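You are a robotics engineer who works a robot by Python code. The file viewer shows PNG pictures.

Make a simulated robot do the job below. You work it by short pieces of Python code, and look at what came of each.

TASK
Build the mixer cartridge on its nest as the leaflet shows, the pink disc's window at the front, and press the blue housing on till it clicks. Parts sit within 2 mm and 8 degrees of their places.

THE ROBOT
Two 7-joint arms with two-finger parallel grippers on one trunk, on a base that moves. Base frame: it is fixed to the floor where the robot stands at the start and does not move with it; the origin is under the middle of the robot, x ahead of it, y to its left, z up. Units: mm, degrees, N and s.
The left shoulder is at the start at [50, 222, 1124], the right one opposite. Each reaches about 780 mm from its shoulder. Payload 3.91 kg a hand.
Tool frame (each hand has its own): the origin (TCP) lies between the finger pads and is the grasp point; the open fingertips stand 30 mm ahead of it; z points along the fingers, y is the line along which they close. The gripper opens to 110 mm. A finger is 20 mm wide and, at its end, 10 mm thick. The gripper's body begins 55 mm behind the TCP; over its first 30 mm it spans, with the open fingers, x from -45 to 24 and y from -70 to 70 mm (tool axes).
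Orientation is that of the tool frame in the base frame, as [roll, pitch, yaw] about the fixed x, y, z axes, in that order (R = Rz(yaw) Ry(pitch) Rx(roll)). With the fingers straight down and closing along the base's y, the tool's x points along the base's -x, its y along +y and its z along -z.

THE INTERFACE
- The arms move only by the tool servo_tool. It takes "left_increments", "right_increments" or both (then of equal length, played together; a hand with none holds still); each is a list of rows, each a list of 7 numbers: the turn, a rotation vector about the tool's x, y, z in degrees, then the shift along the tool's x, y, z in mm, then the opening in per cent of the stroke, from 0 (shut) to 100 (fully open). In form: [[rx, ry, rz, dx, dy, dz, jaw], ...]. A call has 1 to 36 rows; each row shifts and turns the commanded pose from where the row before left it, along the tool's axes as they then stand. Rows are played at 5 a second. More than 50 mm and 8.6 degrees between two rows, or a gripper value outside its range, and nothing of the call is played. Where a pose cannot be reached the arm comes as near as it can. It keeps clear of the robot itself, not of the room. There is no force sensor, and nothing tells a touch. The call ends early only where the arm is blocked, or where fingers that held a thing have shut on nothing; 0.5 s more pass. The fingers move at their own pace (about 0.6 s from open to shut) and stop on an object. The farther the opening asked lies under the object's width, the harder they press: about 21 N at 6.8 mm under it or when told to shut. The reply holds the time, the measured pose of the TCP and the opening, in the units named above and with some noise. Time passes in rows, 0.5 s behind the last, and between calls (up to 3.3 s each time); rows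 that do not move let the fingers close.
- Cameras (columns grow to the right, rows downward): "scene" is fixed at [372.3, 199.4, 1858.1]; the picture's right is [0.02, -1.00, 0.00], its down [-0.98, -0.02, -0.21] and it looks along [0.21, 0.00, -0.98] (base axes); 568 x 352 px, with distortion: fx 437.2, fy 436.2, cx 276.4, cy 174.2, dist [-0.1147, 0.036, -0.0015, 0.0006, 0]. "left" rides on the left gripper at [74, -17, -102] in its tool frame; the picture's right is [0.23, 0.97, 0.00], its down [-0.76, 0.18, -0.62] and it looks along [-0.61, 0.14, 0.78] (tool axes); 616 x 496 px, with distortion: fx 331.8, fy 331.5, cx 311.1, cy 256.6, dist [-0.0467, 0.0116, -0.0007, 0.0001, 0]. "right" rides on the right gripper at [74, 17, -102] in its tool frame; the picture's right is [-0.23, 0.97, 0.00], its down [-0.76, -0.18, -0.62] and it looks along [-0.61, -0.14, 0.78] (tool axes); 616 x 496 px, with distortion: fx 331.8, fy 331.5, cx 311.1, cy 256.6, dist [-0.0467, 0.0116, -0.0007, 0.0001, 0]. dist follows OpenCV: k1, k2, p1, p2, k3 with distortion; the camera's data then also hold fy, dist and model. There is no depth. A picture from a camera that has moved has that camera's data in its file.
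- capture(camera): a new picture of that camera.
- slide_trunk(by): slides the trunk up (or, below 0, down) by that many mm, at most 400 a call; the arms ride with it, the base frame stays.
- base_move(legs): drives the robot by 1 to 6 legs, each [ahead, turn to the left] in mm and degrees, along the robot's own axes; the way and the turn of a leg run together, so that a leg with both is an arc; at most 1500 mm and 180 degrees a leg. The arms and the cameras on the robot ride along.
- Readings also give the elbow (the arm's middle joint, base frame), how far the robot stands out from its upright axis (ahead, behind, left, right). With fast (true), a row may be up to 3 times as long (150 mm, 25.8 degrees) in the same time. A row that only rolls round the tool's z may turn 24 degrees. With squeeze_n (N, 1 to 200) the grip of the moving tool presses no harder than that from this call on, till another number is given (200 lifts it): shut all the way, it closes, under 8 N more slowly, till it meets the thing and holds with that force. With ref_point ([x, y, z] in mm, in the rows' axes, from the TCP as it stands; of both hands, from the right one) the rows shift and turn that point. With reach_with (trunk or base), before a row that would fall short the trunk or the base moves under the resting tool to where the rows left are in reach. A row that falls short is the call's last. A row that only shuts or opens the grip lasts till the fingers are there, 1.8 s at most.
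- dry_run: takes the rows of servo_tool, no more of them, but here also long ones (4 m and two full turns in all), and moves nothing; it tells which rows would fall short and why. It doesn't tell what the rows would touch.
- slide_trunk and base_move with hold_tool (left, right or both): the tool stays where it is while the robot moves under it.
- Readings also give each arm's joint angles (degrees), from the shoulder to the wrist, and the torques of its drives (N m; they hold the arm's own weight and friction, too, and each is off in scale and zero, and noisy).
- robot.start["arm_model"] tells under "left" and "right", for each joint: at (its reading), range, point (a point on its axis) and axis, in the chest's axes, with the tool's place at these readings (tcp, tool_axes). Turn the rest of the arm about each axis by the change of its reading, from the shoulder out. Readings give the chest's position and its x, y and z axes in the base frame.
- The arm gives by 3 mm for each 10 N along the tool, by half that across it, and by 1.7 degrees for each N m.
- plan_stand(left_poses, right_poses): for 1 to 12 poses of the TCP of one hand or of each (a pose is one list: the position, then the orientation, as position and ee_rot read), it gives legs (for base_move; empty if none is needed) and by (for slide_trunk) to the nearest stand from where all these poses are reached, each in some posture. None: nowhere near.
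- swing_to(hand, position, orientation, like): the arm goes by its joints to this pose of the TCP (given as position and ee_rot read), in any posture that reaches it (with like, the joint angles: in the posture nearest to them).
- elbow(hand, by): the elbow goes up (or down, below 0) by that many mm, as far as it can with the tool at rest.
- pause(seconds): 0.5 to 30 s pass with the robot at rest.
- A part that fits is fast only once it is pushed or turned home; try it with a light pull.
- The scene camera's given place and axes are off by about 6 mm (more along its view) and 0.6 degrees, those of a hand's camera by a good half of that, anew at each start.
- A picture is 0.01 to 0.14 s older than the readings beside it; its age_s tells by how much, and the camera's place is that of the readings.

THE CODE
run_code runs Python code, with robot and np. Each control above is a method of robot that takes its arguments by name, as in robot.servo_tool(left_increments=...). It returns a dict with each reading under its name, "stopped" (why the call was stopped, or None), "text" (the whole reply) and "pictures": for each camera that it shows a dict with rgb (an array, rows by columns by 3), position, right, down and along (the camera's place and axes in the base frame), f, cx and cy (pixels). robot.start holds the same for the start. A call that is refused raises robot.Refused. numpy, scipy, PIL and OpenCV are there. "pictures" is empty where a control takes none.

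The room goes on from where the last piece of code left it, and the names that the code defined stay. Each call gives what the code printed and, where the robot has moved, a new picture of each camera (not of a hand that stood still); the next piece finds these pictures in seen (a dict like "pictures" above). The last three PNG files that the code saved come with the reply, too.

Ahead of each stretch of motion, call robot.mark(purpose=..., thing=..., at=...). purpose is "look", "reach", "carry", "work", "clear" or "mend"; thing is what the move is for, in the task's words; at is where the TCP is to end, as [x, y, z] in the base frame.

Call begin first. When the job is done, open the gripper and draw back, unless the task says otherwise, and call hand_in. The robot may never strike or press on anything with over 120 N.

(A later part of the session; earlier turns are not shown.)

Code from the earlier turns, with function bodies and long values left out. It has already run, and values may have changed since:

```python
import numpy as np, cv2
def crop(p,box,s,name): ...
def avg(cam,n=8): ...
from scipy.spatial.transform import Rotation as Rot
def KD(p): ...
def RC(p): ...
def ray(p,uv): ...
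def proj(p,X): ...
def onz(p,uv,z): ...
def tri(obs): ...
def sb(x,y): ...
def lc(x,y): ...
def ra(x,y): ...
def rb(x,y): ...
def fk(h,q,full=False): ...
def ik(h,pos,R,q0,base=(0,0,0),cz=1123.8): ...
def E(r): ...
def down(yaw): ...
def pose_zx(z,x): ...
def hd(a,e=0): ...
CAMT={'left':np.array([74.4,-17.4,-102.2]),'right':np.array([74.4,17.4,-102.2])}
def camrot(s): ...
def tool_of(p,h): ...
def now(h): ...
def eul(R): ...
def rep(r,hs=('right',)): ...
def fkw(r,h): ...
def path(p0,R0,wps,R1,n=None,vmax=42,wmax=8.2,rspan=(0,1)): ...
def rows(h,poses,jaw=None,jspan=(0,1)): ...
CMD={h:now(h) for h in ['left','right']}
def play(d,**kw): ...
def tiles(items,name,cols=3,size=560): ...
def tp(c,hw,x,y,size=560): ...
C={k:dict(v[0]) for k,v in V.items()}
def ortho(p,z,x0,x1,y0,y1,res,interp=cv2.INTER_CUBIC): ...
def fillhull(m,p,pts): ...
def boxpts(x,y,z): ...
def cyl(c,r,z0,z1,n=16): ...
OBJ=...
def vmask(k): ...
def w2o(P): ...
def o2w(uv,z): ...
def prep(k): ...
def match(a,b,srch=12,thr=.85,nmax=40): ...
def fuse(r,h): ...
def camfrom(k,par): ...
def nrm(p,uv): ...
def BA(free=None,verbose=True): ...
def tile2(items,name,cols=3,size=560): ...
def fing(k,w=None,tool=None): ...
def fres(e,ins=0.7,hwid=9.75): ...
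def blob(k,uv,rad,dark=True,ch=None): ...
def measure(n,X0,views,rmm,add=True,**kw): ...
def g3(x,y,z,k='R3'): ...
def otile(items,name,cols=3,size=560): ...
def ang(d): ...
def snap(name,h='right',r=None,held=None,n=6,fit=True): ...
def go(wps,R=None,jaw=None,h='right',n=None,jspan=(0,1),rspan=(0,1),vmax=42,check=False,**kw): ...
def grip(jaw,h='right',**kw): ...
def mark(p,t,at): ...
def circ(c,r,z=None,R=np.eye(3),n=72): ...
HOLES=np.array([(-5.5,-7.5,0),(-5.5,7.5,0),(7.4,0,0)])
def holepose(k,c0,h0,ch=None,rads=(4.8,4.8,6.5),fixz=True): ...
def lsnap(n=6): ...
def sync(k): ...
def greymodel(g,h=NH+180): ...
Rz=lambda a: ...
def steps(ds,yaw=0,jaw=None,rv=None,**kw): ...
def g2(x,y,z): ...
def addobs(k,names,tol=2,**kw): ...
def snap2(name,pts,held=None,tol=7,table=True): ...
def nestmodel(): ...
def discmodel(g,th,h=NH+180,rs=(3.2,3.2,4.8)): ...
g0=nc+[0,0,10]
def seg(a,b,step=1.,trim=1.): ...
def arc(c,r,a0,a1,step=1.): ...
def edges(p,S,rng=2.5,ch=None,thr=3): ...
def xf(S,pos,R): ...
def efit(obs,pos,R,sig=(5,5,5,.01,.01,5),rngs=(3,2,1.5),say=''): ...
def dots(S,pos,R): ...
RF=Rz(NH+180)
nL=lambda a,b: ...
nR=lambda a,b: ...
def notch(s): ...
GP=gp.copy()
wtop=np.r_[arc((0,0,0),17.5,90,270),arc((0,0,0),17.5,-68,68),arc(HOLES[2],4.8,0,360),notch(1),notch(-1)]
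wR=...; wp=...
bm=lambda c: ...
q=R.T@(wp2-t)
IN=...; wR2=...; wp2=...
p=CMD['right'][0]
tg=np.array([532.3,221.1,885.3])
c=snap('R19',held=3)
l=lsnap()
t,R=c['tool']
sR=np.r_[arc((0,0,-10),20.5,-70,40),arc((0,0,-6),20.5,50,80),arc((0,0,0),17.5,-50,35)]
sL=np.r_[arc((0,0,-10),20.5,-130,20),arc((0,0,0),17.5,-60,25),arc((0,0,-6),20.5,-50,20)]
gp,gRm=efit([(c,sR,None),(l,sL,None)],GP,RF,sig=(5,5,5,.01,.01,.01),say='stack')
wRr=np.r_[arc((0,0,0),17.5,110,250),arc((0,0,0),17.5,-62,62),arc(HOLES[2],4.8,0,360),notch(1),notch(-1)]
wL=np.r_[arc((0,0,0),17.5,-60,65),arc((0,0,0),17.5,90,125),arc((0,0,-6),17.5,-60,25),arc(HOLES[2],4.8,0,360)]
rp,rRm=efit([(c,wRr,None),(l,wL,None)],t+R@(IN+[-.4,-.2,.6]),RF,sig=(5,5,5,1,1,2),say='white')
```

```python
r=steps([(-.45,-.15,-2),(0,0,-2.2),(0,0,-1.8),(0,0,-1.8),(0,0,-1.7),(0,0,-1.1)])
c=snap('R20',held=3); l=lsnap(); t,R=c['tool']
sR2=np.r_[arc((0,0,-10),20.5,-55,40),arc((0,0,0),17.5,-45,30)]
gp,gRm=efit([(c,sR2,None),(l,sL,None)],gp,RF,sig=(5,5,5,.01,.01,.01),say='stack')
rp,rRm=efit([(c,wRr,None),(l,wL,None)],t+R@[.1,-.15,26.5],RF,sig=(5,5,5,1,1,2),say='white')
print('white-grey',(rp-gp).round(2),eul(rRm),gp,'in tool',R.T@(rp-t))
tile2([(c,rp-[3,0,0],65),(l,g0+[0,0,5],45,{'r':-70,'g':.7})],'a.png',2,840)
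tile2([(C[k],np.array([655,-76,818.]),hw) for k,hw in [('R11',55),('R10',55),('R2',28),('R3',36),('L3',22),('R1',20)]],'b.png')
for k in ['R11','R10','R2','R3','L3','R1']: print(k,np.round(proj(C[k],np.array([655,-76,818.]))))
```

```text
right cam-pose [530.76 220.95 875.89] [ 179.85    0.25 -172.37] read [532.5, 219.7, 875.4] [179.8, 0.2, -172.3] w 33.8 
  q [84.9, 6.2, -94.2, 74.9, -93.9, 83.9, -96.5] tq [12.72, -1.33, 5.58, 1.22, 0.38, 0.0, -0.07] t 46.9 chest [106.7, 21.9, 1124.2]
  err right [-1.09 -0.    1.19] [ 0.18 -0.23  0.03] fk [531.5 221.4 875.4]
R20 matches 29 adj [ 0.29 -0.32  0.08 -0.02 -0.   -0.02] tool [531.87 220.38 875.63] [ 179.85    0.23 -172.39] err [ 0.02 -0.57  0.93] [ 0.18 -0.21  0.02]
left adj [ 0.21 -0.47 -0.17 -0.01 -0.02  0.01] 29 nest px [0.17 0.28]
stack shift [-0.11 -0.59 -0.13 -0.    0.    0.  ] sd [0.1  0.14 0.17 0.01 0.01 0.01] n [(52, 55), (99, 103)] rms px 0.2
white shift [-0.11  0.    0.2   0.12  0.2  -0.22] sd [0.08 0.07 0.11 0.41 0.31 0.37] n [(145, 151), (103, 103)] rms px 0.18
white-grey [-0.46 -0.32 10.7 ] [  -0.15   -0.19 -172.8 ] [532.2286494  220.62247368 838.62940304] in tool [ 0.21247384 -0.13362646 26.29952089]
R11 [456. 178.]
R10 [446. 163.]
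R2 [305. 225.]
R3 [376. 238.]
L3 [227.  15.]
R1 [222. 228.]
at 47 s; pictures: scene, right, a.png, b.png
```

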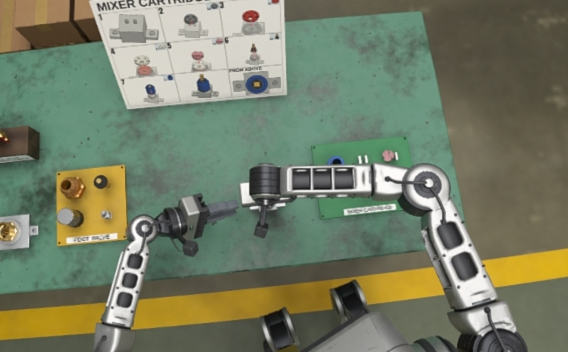

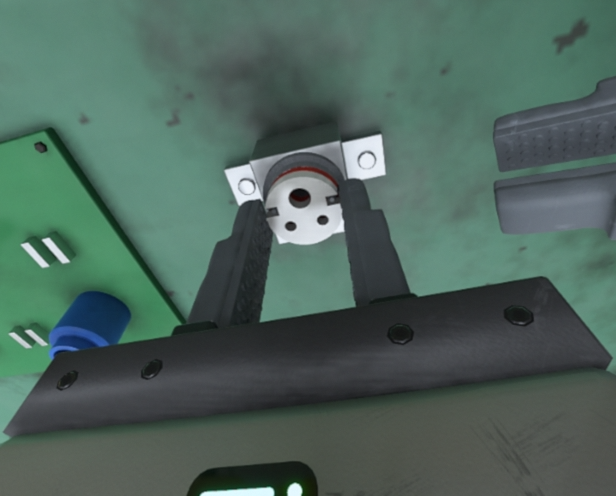

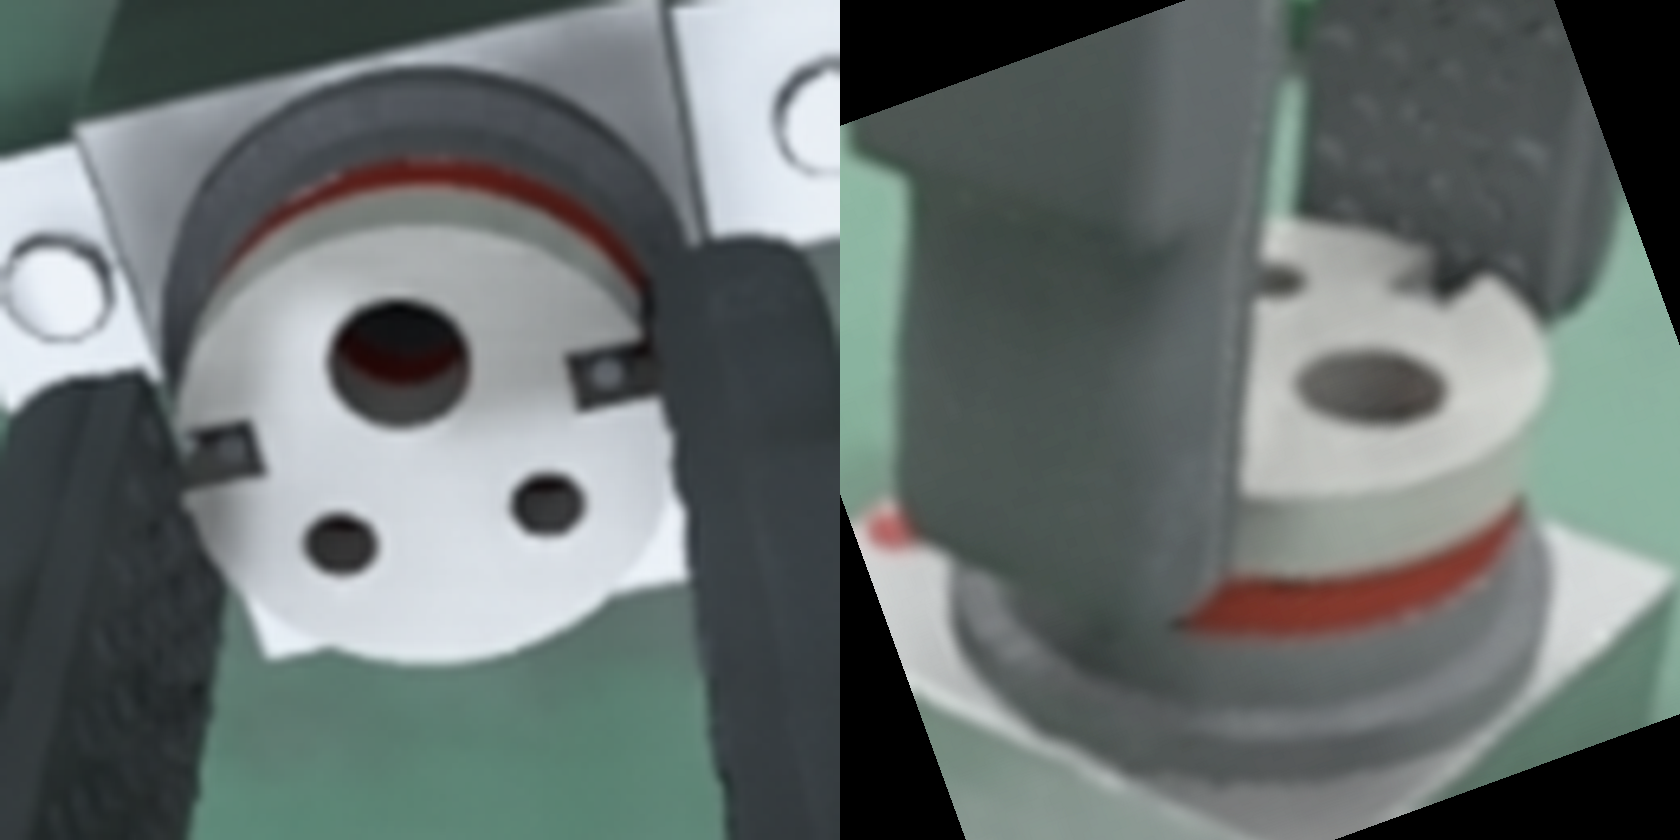

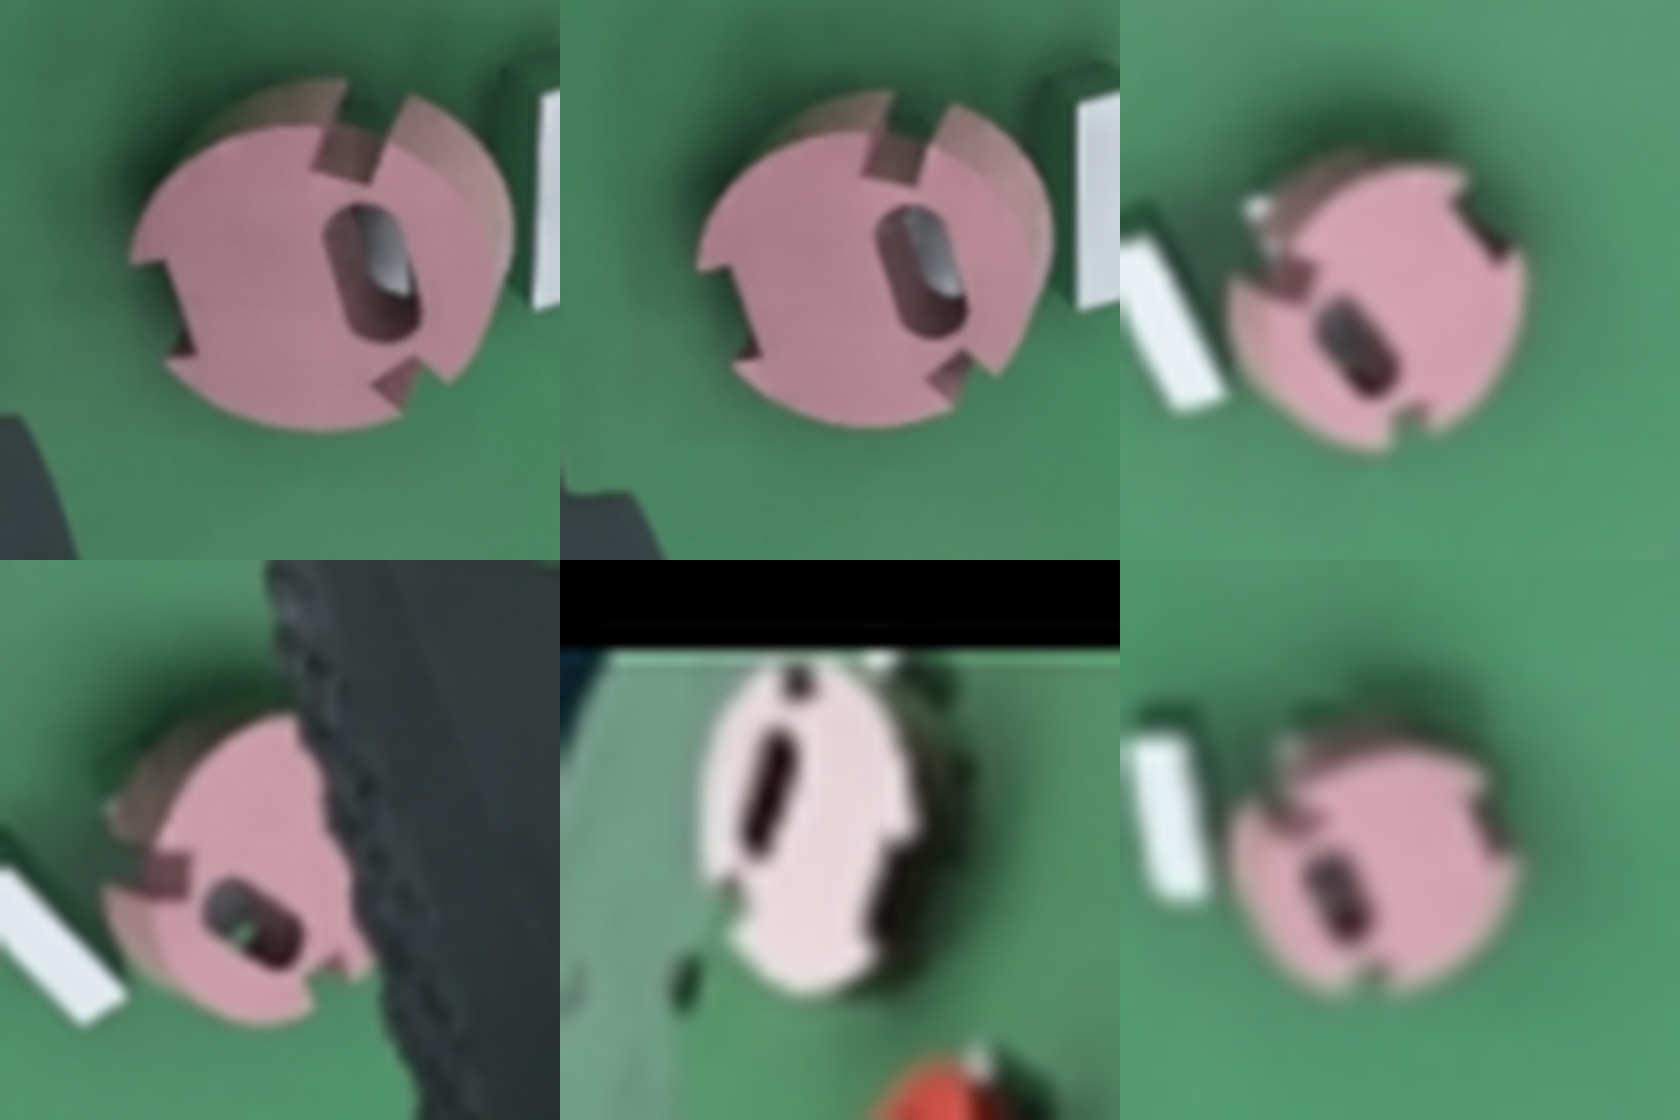

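```python
p=CMD['right'][0]
mark('clear','white disc on the red seal',p)
r=grip(40)
c=snap('R21'); l=lsnap(); t,R=c['tool']
gp,gRm=efit([(c,sR2,None),(l,sL,None)],gp,RF,sig=(5,5,5,.01,.01,.01),say='stack')
rp,rRm=efit([(c,wtop,None),(l,wL,None)],rp,RF,sig=(5,5,5,1,1,2),say='white')
print('white-grey',(rp-gp).round(2),eul(rRm),gp); WP=rp.copy()
tile2([(c,rp-[3,0,0],65),(l,g0+[0,0,5],45,{'r':-70,'g':.7})],'a.png',2,840)
T={'R11':((456,178),55),'R10':((446,163),55),'R2':((305,225),28),'R3':((376,238),36),'L3':((227,15),22),'R1':((222,228),20)}
Q={'wide_far':{'R11':(131,265),'R10':(697,270),'R2':(1523,250),'L3':(878,948)},
'wide_near':{'R11':(165,359),'R10':(733,364),'R2':(1468,171),'L3':(920,835)},
'wide_far_in':{'R11':(167,259),'R10':(732,264),'R2':(1503,265)},
'wide_near_in':{'R11':(197,356),'R10':(762,359),'R2':(1449,203)},
'win':{'R11':(373,272),'R10':(922,271),'R2':(1357,348),'R3':(253,924),'L3':(769,795)},
'near_a':{'R11':(402,412),'R10':(953,407),'R2':(1293,255),'R3':(156,850)},
'near_in':{'R11':(371,385),'R10':(925,379),'R2':(1320,267),'R3':(191,852)},
'near_b_bot':{'R11':(452,383),'R10':(996,379),'R2':(1232,278),'R3':(103,884)}}
PK={}
for n,d in Q.items():
    t_=tri([(C[k],tp(*T[k],*uv)) for k,uv in d.items()]); PK[n]=t_[0]; print(n,t_[0],np.array(t_[1]).ravel())
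A=np.array([PK[n] for n in PK if 'bot' not in n]); nn=np.linalg.svd(A-A.mean(0))[2][2]; nn*=np.sign(nn[2]); print(nn,np.degrees(np.arccos(nn[2])),ang(nn))
fx=PK['win']-(PK['wide_far']+PK['wide_near'])/2; fx-=nn*(fx@nn); print(np.linalg.norm(fx)); fx/=np.linalg.norm(fx); pR=np.c_[fx,np.cross(nn,fx),nn]; pc=PK['win']-5*fx
otile([(C[k],pc,20,(-pR[:,1],-pR[:,0]),{'c':[(0,0,14.5)]}) for k in T],'b.png')
```

```text
right cam-pose [531.39 221.21 874.14] [ 179.75    0.16 -172.3 ] read [531.9, 221.9, 875.5] [179.8, 0.2, -172.3] w 43.8 
  q [84.9, 6.2, -94.2, 75.0, -93.9, 83.9, -96.5] tq [13.76, -0.49, 5.7, 0.82, -0.03, 0.04, -0.08] t 47.5 chest [106.5, 21.9, 1124.2]
  err right [-0.46  0.26 -0.56] [ 0.27 -0.13  0.1 ] fk [530.8 221.5 875.4]
R21 matches 30 adj [-0.1  -1.08  0.26 -0.08  0.01 -0.01] tool [531.26 220.45 875.29] [ 179.87    0.17 -172.32] err [-0.59 -0.5   0.59] [ 0.15 -0.15  0.08]
left adj [ 0.11 -0.46 -0.14 -0.   -0.02  0.01] 27 nest px [0.11 0.35]
stack shift [ 0.13  0.06 -0.01 -0.    0.   -0.  ] sd [0.11 0.14 0.17 0.01 0.01 0.01] n [(54, 55), (95, 103)] rms px 0.2
white shift [ 0.41  0.09 -0.84 -0.2   0.41  0.13] sd [0.08 0.06 0.12 0.42 0.3  0.37] n [(161, 167), (102, 103)] rms px 0.19
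white-grey [-0.17 -0.29  9.87] [   0.15   -0.43 -172.45] [532.35668059 220.67842013 838.61994512]
wide_far [656.5 -64.5 813.8] [-0.1 -0.1  0.1  0.5 -0.2 -0.1 -0.1  0.3]
wide_near [646.6 -67.9 814.1] [ 0.3  0.8  0.2  0.6 -0.3  0.   0.1  0.8]
wide_far_in [657.2 -67.  815.1] [-0.5 -0.1 -0.6  0.3 -0.5  0.2]
wide_near_in [648.2 -69.7 816.5] [ 0.1  0.   0.1 -0.1  0.  -0. ]
win [657.6 -80.9 824. ] [0.4 0.3 0.3 0.2 0.1 0.1 0.2 0.1 0.2 0.2]
near_a [645.  -84.1 825.2] [ 0.   0.2  0.2 -0.2 -0.2 -0.2  0.4  0. ]
near_in [647.5 -81.9 824.1] [ 0.5 -0.2  0.3  0.   0.1 -0.2  0.3 -0. ]
near_b_bot [646.4 -89.3 824. ] [ 2.2 -0.2  2.9 -0.6  0.9 -0.9  1.1 -0.6]
[-0.08174778  0.54401117  0.83508631] 33.3751732627046 98.54581405535849
18.806520536202772
at 48 s; pictures: scene, right, a.png, b.png
```

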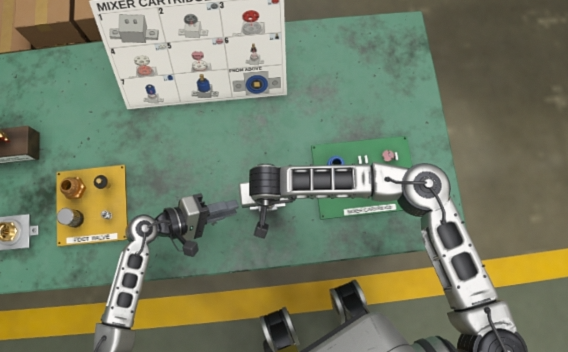

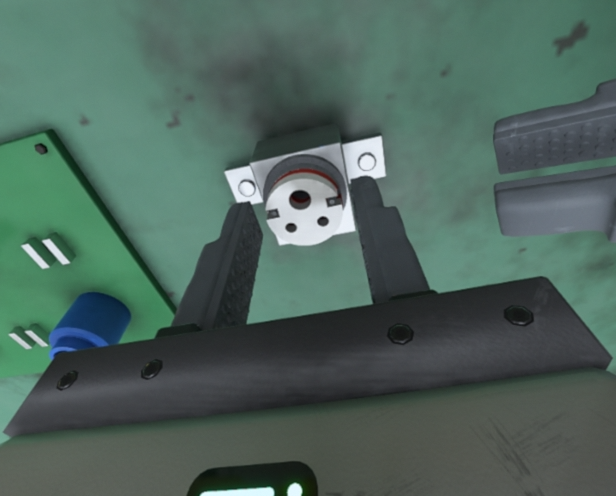

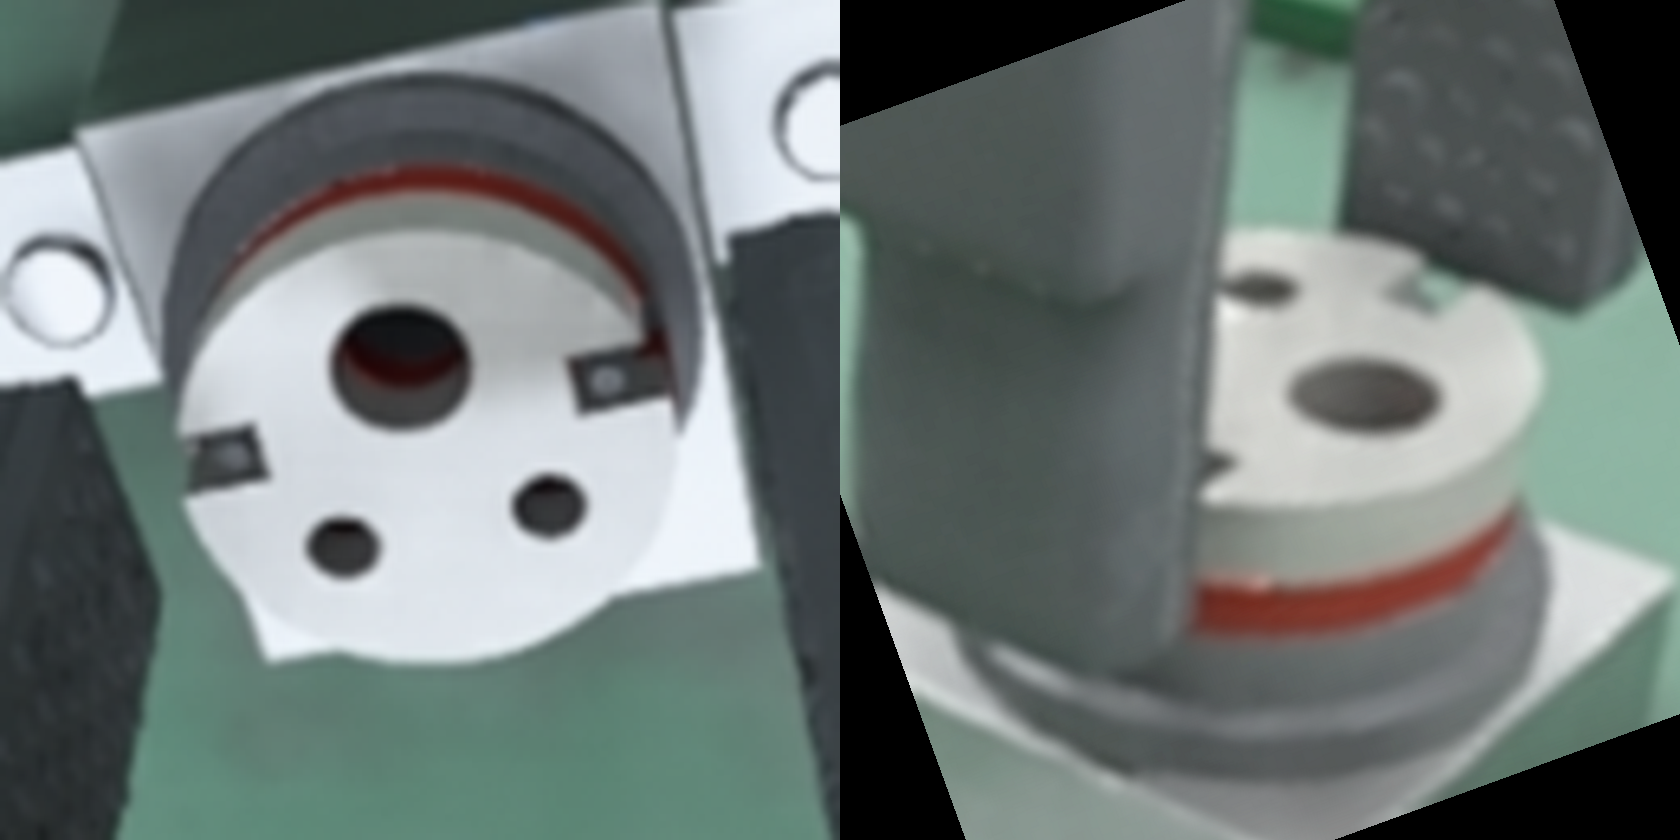

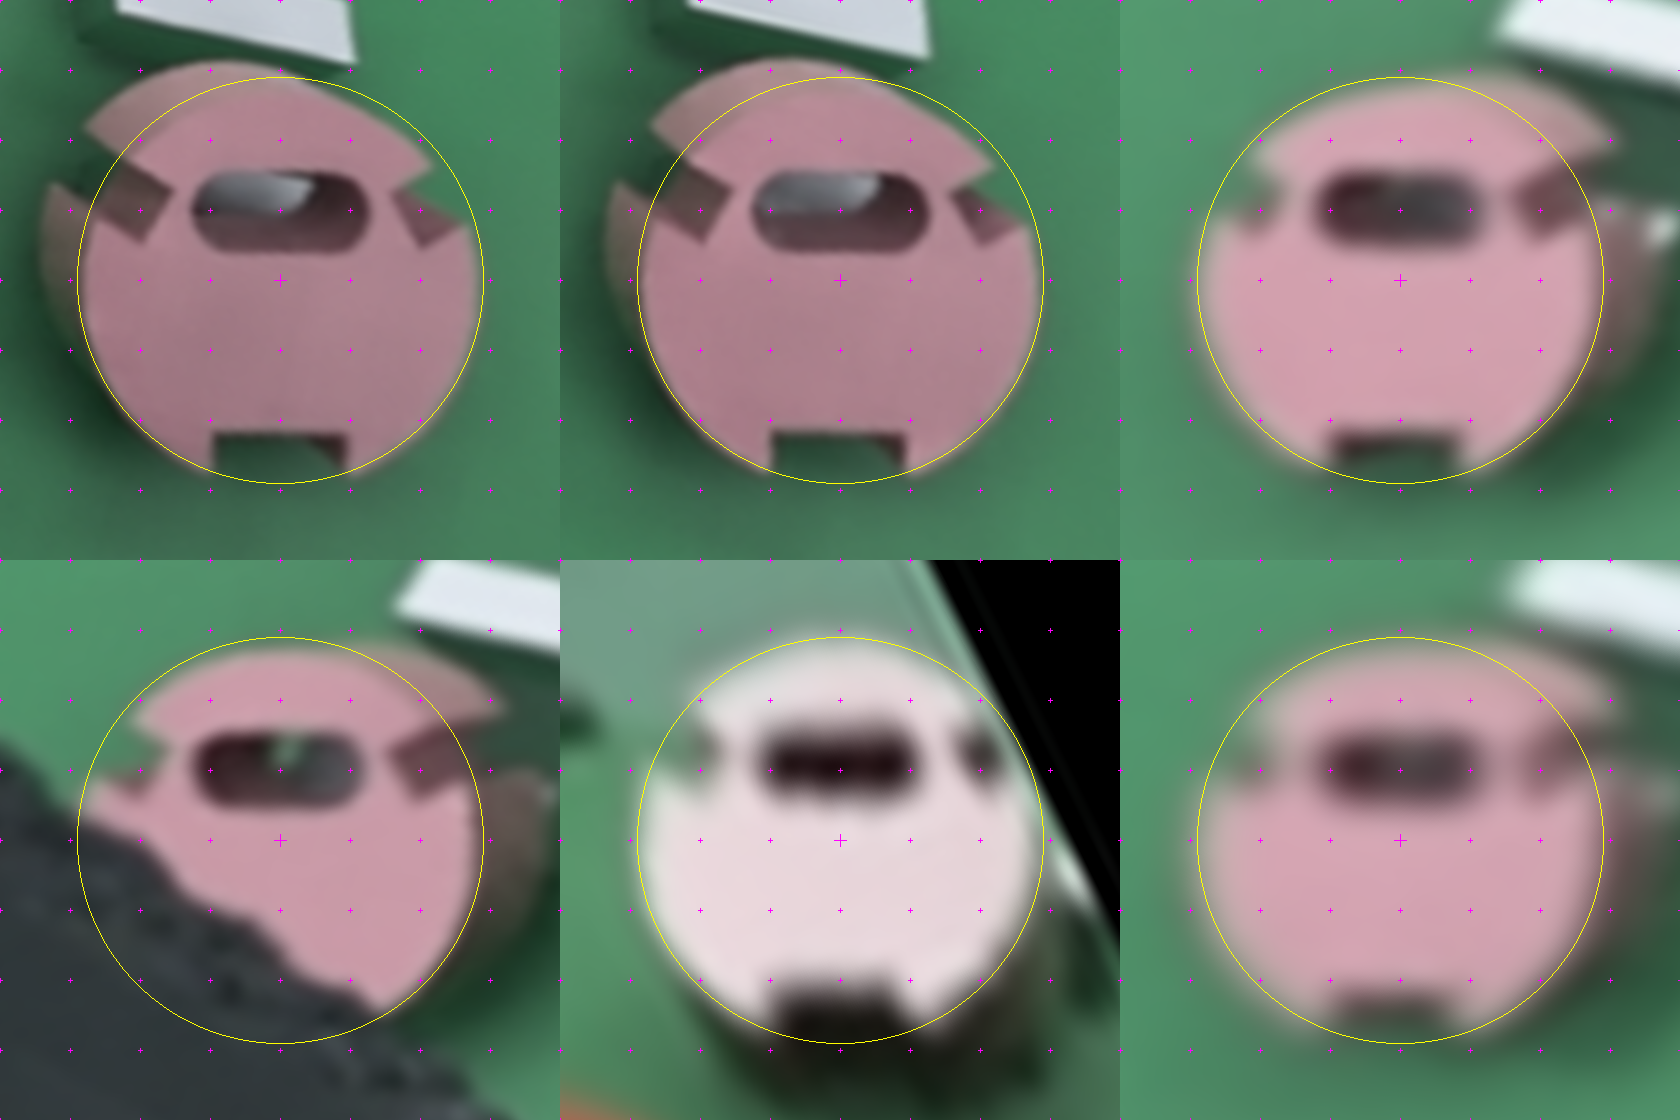

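```python
def rotS(S,a): return xf(S,np.zeros(3),Rz(a))
def nt(w,r=14,ri=10.15,z=0): ro=(r*r-w*w)**.5; return np.r_[seg((ro,w,z),(ri,w,z),.6,.6),seg((ri,w,z),(ri,-w,z),.6,.6),seg((ri,-w,z),(ro,-w,z),.6,.6)]
win=np.r_[arc((5.8,3.5,0),2.85,0,180,.7),arc((5.8,-3.5,0),2.85,180,360,.7),seg((8.65,-3.5,0),(8.65,3.5,0),.7,.3),seg((2.95,-3.5,0),(2.95,3.5,0),.7,.3)]
ptop=np.r_[win,rotS(nt(4.75),180),rotS(nt(2.25),60),rotS(nt(2.25),-60),arc((0,0,0),14,-48,48),arc((0,0,0),14,72,157),arc((0,0,0),14,203,288)]
pp,pRm=efit([(C[k],ptop,None) for k in ['R11','R10','R2','L3','R1','R0']]+[(C['R3'],win,None)],pc-.8*pR[:,0],pR,sig=(5,5,5,5,5,5),rngs=(2,1.5,1.2),say='pink')
n_=pRm[:,2]; print(pp,'tilt',np.degrees(np.arccos(n_[2])),ang(n_),'front',ang(pRm[:,0]))
def pinkmodel(p,R,th=7): return [circ(p,14,R=R),circ(p-th*R[:,2],14,R=R)]
for th in (6,7,8): print(th,(np.array([[-13.2,4.75,-th],[-13.2,-4.75,-th]])@pRm.T+pp)[:,2])
tile2([(C['R11'],pp,45,{'l':pinkmodel(pp,pRm)+dots(ptop,pp,pRm)}),(C['R3'],pp,30,{'l':pinkmodel(pp,pRm)})],'a.png',2,840)
Rg=pose_zx(-n_,hd(ang(n_))); tgp=pp+24*n_; print(tgp,eul(Rg),'camera',tgp+Rg@CAMT['right'])
print((boxpts((-45,24),(-70,70),(-55,))@Rg.T+tgp).round())
sync('R21'); p=CMD['right'][0]
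wps=[(p[0],p[1],905),(595,95,935),tgp+75*n_,tgp+14*n_]
pa=path(*CMD['right'],wps,Rg,rspan=(.15,.85)); print(len(pa),robot.dry_run(right_increments=rows('right',pa))['text'])
def clearance(pa,obst,w=44):
    best={}
    parts={'body':((-45,24),(-70,70),(-150,-55)),'fing':((-10,10),(-w/2-15,w/2+15),(-55,30)),'cam':((56,100),(-3,40),(-135,-86))}
    for (p0,R0_),(p1,R1_) in zip(pa[:-1],pa[1:]):
        for p_,R_ in ((p1,R1_),((p0+p1)/2,Rot.from_matrix([R0_,R1_]).mean().as_matrix())):
            for on,O in obst.items():
                q=(O-p_)@R_
                for pn,b in parts.items():
                    b=np.array(b); d=np.linalg.norm(np.maximum(0,np.maximum(b[:,0]-q,q-b[:,1])),axis=1).min(); best[on,pn]=min(best.get((on,pn),1e9),round(float(d),1))
    return best
OB={'blue':np.r_[cyl((626.5,56.5),20.5,808,842),cyl((626.5,56.5),14,842,851.5)],'stem':np.r_[cyl((570.4,-22),6.5,835,859),cyl((570.4,-22),15,808,835)]}
print(clearance(pa+[(tgp,Rg)],OB))
print(ik('right',tgp,Rg,np.array([81.1,38.1,-94.9,101.0,-98.8,81.0,-32.0]),(107,22,21.9)))
```

```text
pink shift [ 0.14  0.1   0.36 -0.19 -0.02 -0.88] sd [0.04 0.04 0.07 0.4  0.32 0.25] n [(154, 161), (157, 161), (156, 161), (156, 161), (153, 161), (138, 161), (44, 44)] rms px 0.23
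[655.88062445 -76.28565498 821.23408226] tilt 33.56680325150935 97.66020945000261 front -68.4300683279317
6 [808.55606111 809.61761016]
7 [807.72281938 808.78436843]
8 [806.88957765 807.9511267 ]
[654.11178575 -63.13426182 841.23188382] [-180.     33.57   97.66] camera [655.56063976  56.62809657 885.25276904]
[[586. -79. 912.]
 [724. -61. 912.]
 [578. -23. 874.]
 [717.  -4. 874.]]
20 every row is in reach
{('blue', 'body'): 60.5, ('blue', 'fing'): 40.9, ('blue', 'cam'): 6.1, ('stem', 'body'): 14.8, ('stem', 'fing'): 40.6, ('stem', 'cam'): 82.5}
(array([  85.1,   33.6, -106.4,   81.3, -106.2,  100.7,  -26.1]), np.float64(0.0))
at 48 s; pictures: scene, a.png
```

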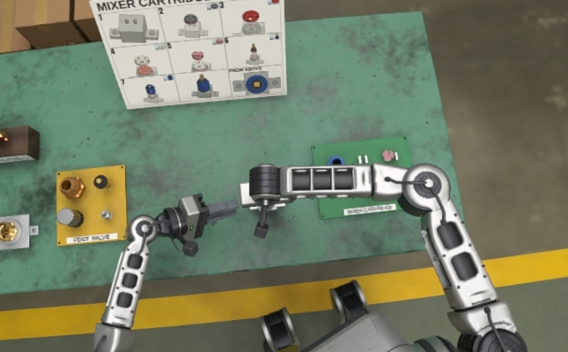

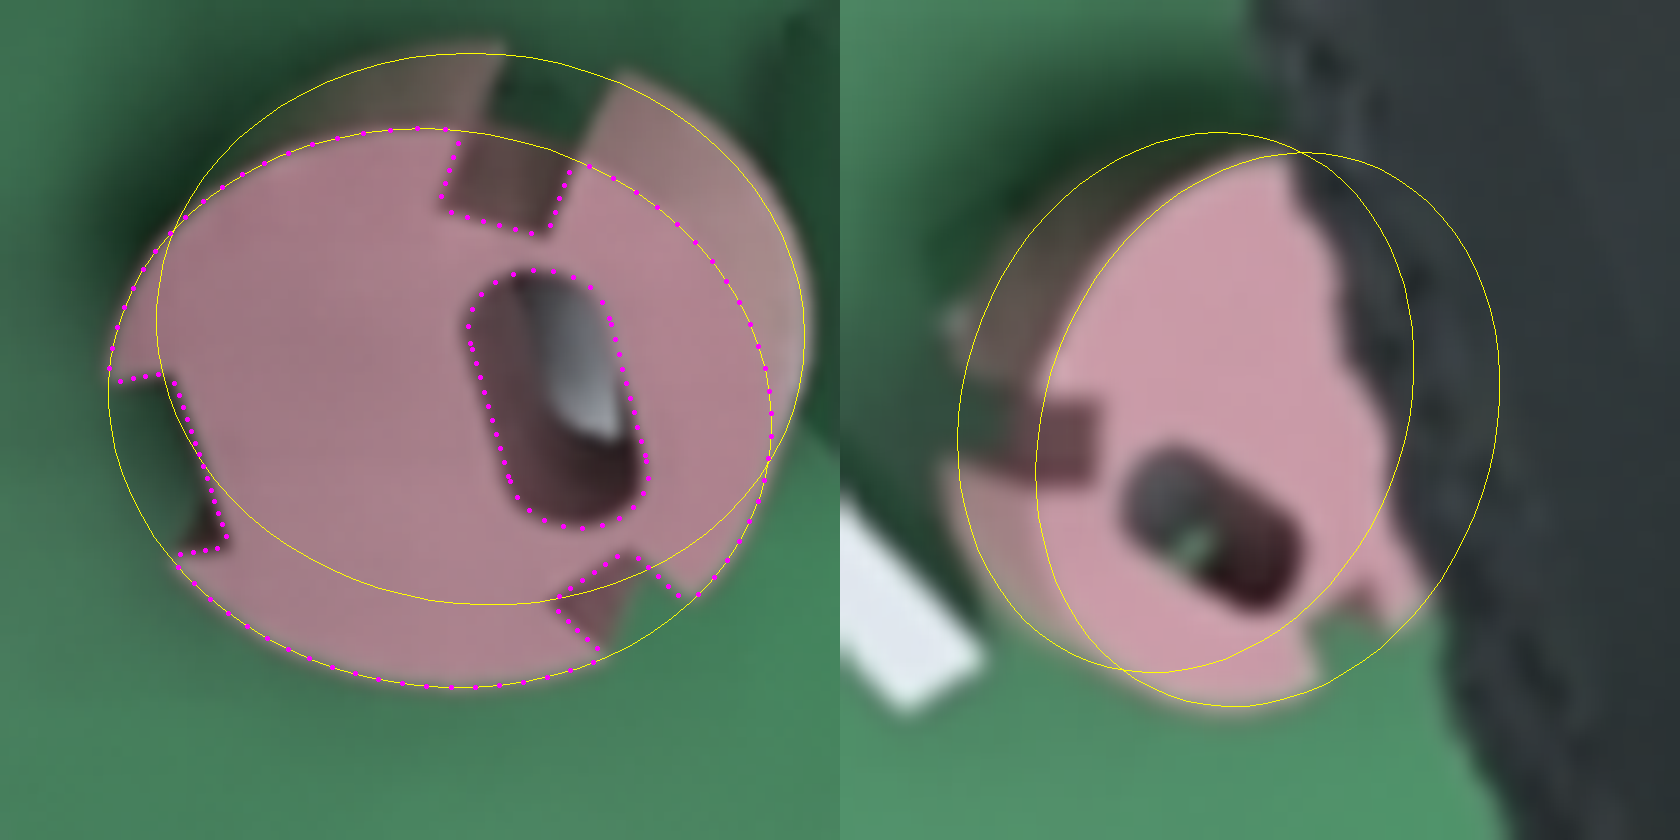

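```python
s=dict(C['S0'],rgb=avg('scene')['rgb'])
def boxl(b,t,R):
    P_=boxpts(*b)@R.T+t; return [P_[[i,j]] for i in range(8) for j in range(i) if bin(i^j).count('1')==1]
b=((56,100),(-3,40),(-135,-86)); bl=((56,100),(-40,3),(-135,-86))
tile2([(s,C['R21']['position'],22,{'l':boxl(b,*C['R21']['tool'])+[C['R21']['position']],'g':.6}),(s,C['L3']['position'],22,{'l':boxl(bl,*C['L3']['tool'])+[C['L3']['position']],'g':.6})],'a.png',2,800)
```

```text
at 48 s; pictures: a.png
```

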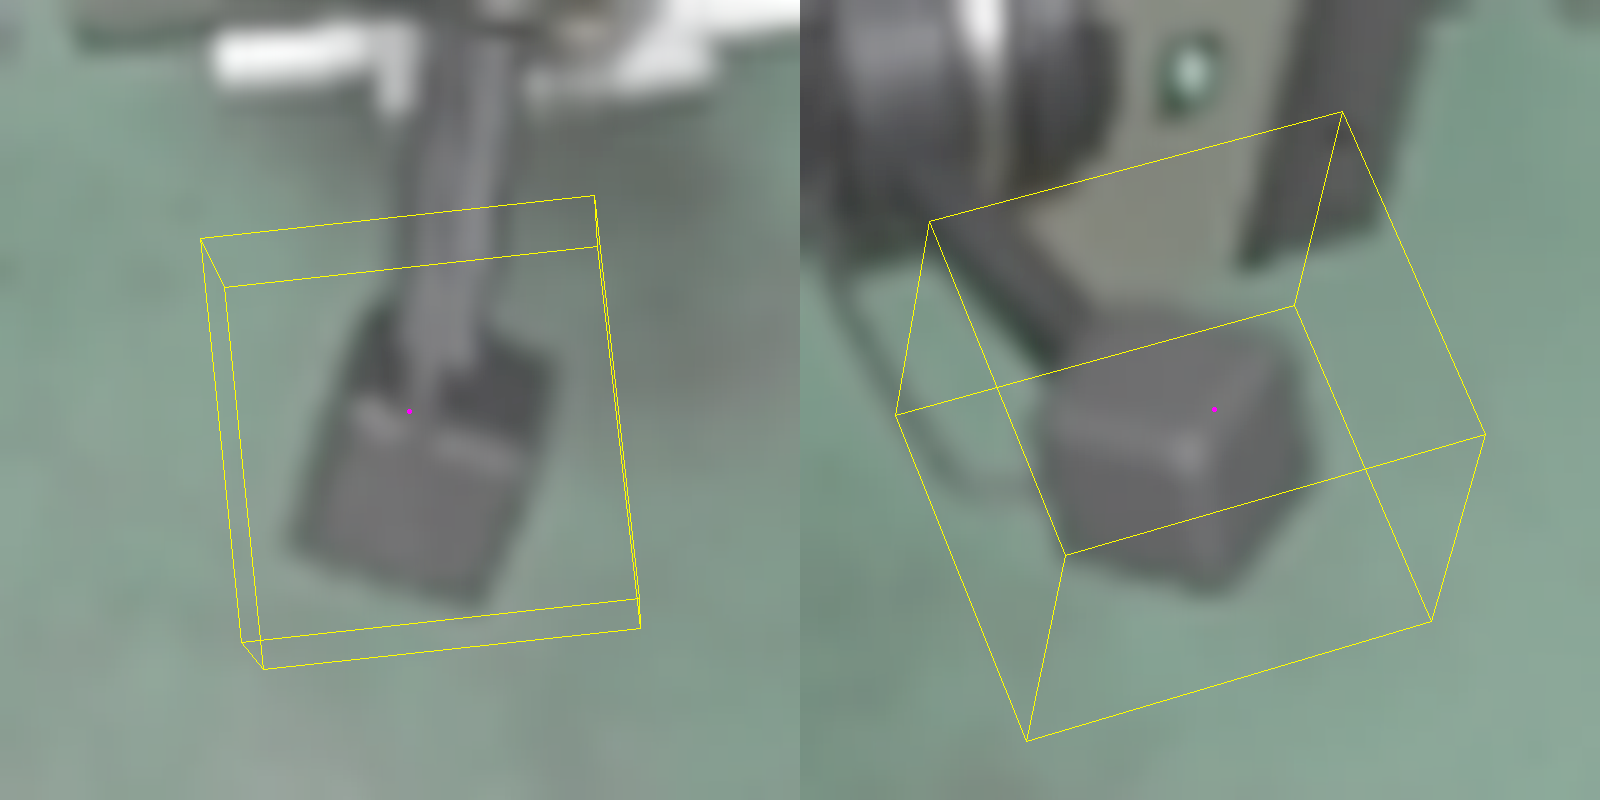

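```python
mark('reach','pink disc',tgp)
r=play({'right':(pa,rows('right',pa))})
OBJ['pink']=cyl((656,-80),26,805,830)
c=snap('R22',fit=False); l=lsnap(); Lwhite=l; t,R=c['tool']; print(t,eul(R))
pp2,pR2=efit([(c,ptop,None)],pp,pRm,sig=(5,5,5,1,1,2),rngs=(4,2,1.5),say='pink'); print(pp2,'in tool',R.T@(pp2-t),eul(R.T@pR2))
tile2([(c,pp,55,{'l':dots(ptop,pp2,pR2)}),(l,g0+[0,0,5],45,{'r':-70,'g':.9})],'a.png',2,840)
```

```text
right cam-pose [654.43 -56.25 852.28] [179.94  33.57  97.31] read [653.1, -55.9, 853.2] [180.0, 33.5, 97.4] w 43.8 
  q [87.1, 32.6, -107.3, 81.3, -104.1, 101.2, -25.3] tq [13.62, 0.23, 5.13, -0.26, -0.35, 0.43, -0.12] t 51.6 chest [106.6, 21.9, 1124.2]
  err right [ 1.35 -0.79 -0.62] [ 0.   -0.05 -0.32] fk [652.8 -54.8 852.9]
left adj [ 0.04 -0.14 -0.18 -0.   -0.02 -0.01] 40 nest px [-0.11  0.07]
[653.45520798 -55.64014845 852.77851227] [179.94  33.5   97.32]
pink shift [ 0.74 -0.97  0.4   0.34  0.26  0.05] sd [0.06 0.66 0.36 0.68 0.56 0.7 ] n [(161, 161)] rms px 0.22
[656.61888463 -77.25168207 821.63775311] in tool [-1.0221778   0.34462897 38.0217109 ] [-179.96   -0.31  167.9 ]
at 52 s; pictures: scene, right, a.png
```

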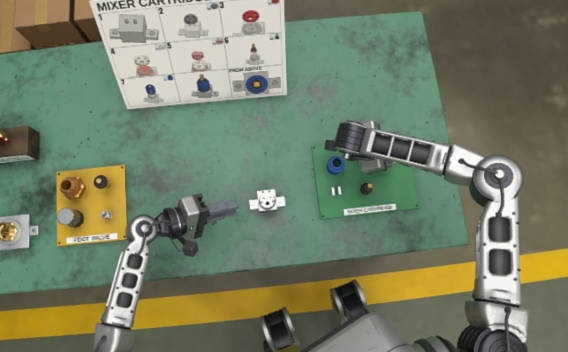

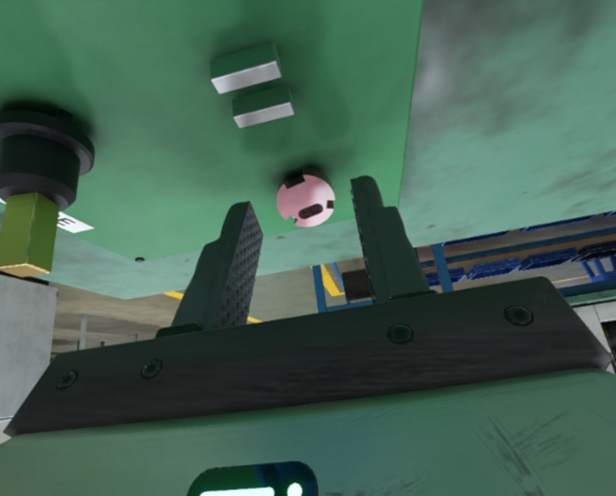

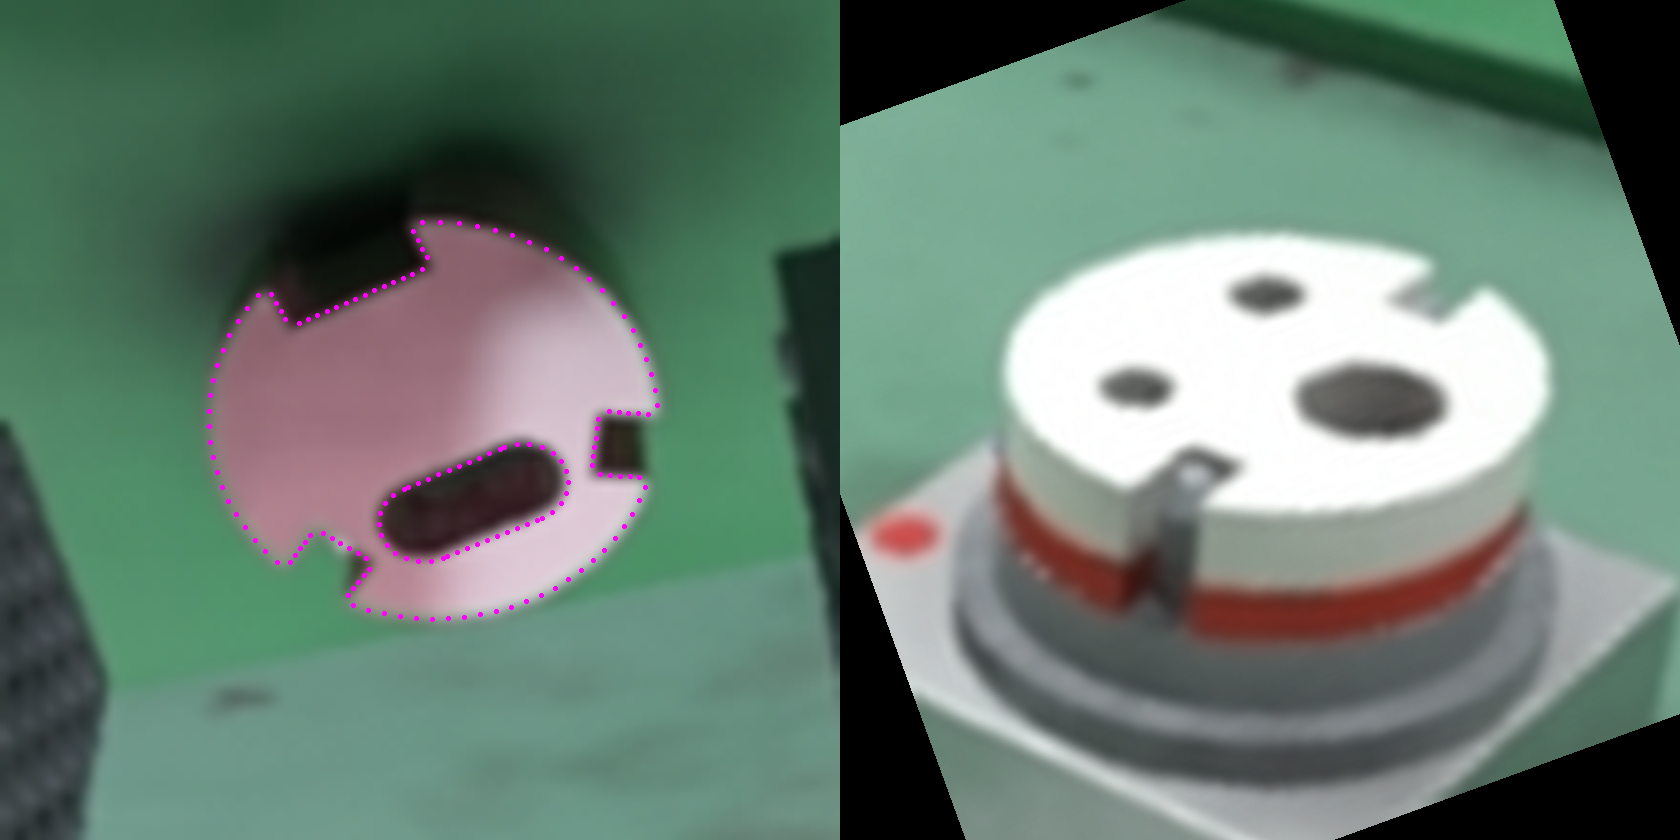

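```python
R=CMD['right'][1]
r=steps([R@[-.7,.35,3.5],R@[-.3,0,5],R@[0,0,3.7],R@[0,0,1.8]],jaw=35)
c=snap('R23',fit=False); t,R=c['tool']
pp3,pR3=efit([(c,ptop,None)],t+R@[0,0,24],pR2,sig=(5,5,5,1,1,2),rngs=(4,2,1.5),say='pink'); q=R.T@(pp3-t); print(pp3,'in tool',q,eul(R.T@pR3))
if abs(q[1])<1 and 22.6<q[2]<26:
    r=grip(0,squeeze_n=12)
    c=snap('R24',fit=False); t,R=c['tool']
    pp3,pR3=efit([(c,ptop,None)],t+R@q,pR3,sig=(5,5,5,2,2,4),rngs=(4,2,1.5),say='pink'); IN=R.T@(pp3-t); INR=R.T@pR3; print(pp3,'in tool',IN,eul(INR))
tile2([(c,pp3,55,{'l':dots(ptop,pp3,pR3)}),(C['R22'],(60,160),65,{'g':.45})],'a.png',2,840)
```

```text
right cam-pose [653.4  -64.34 842.29] [-179.92   33.42   97.37] read [654.9, -65.2, 841.7] [180.0, 33.5, 97.4] w 38.1 
  q [86.0, 33.6, -107.9, 81.3, -105.1, 99.8, -25.6] tq [13.94, -0.66, 5.2, -0.27, -0.33, 0.51, -0.12] t 52.9 chest [106.5, 21.9, 1124.2]
  err right [-1.17 -0.43  0.51] [ 0.14  0.08 -0.33] fk [653.7 -64.  841.3]
pink shift [ 0.35 -0.21  0.2   0.16  0.1  -0.09] sd [0.05 0.59 0.29 0.61 0.5  0.62] n [(160, 161)] rms px 0.21
[656.04716069 -77.84984236 821.9313432 ] in tool [-0.32264939  0.31675633 23.97228742] [-179.98   -0.45  167.95]
right cam-pose [653.42 -64.14 842.27] [-179.93   33.41   97.38] read [654.9, -65.1, 841.8] [180.0, 33.5, 97.4] w 26.9 
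  q [86.0, 33.5, -107.9, 81.3, -105.1, 99.8, -25.6] tq [13.57, 0.03, 4.7, -0.01, -0.3, 0.48, -0.1] t 54.0 chest [106.6, 21.9, 1124.2]
  err right [-1.15 -0.22  0.48] [ 0.15  0.08 -0.32] fk [653.7 -63.2 841.3]
pink shift [-0.28  0.2   0.17  0.56  0.36 -0.56] sd [0.07 0.79 0.4  0.82 0.63 0.73] n [(153, 161)] rms px 0.24
[655.74849891 -77.29253823 822.12409552] in tool [-0.22256109  0.05973656 23.70105132] [179.59  -1.16 168.29]
at 54 s; pictures: scene, right, a.png
```

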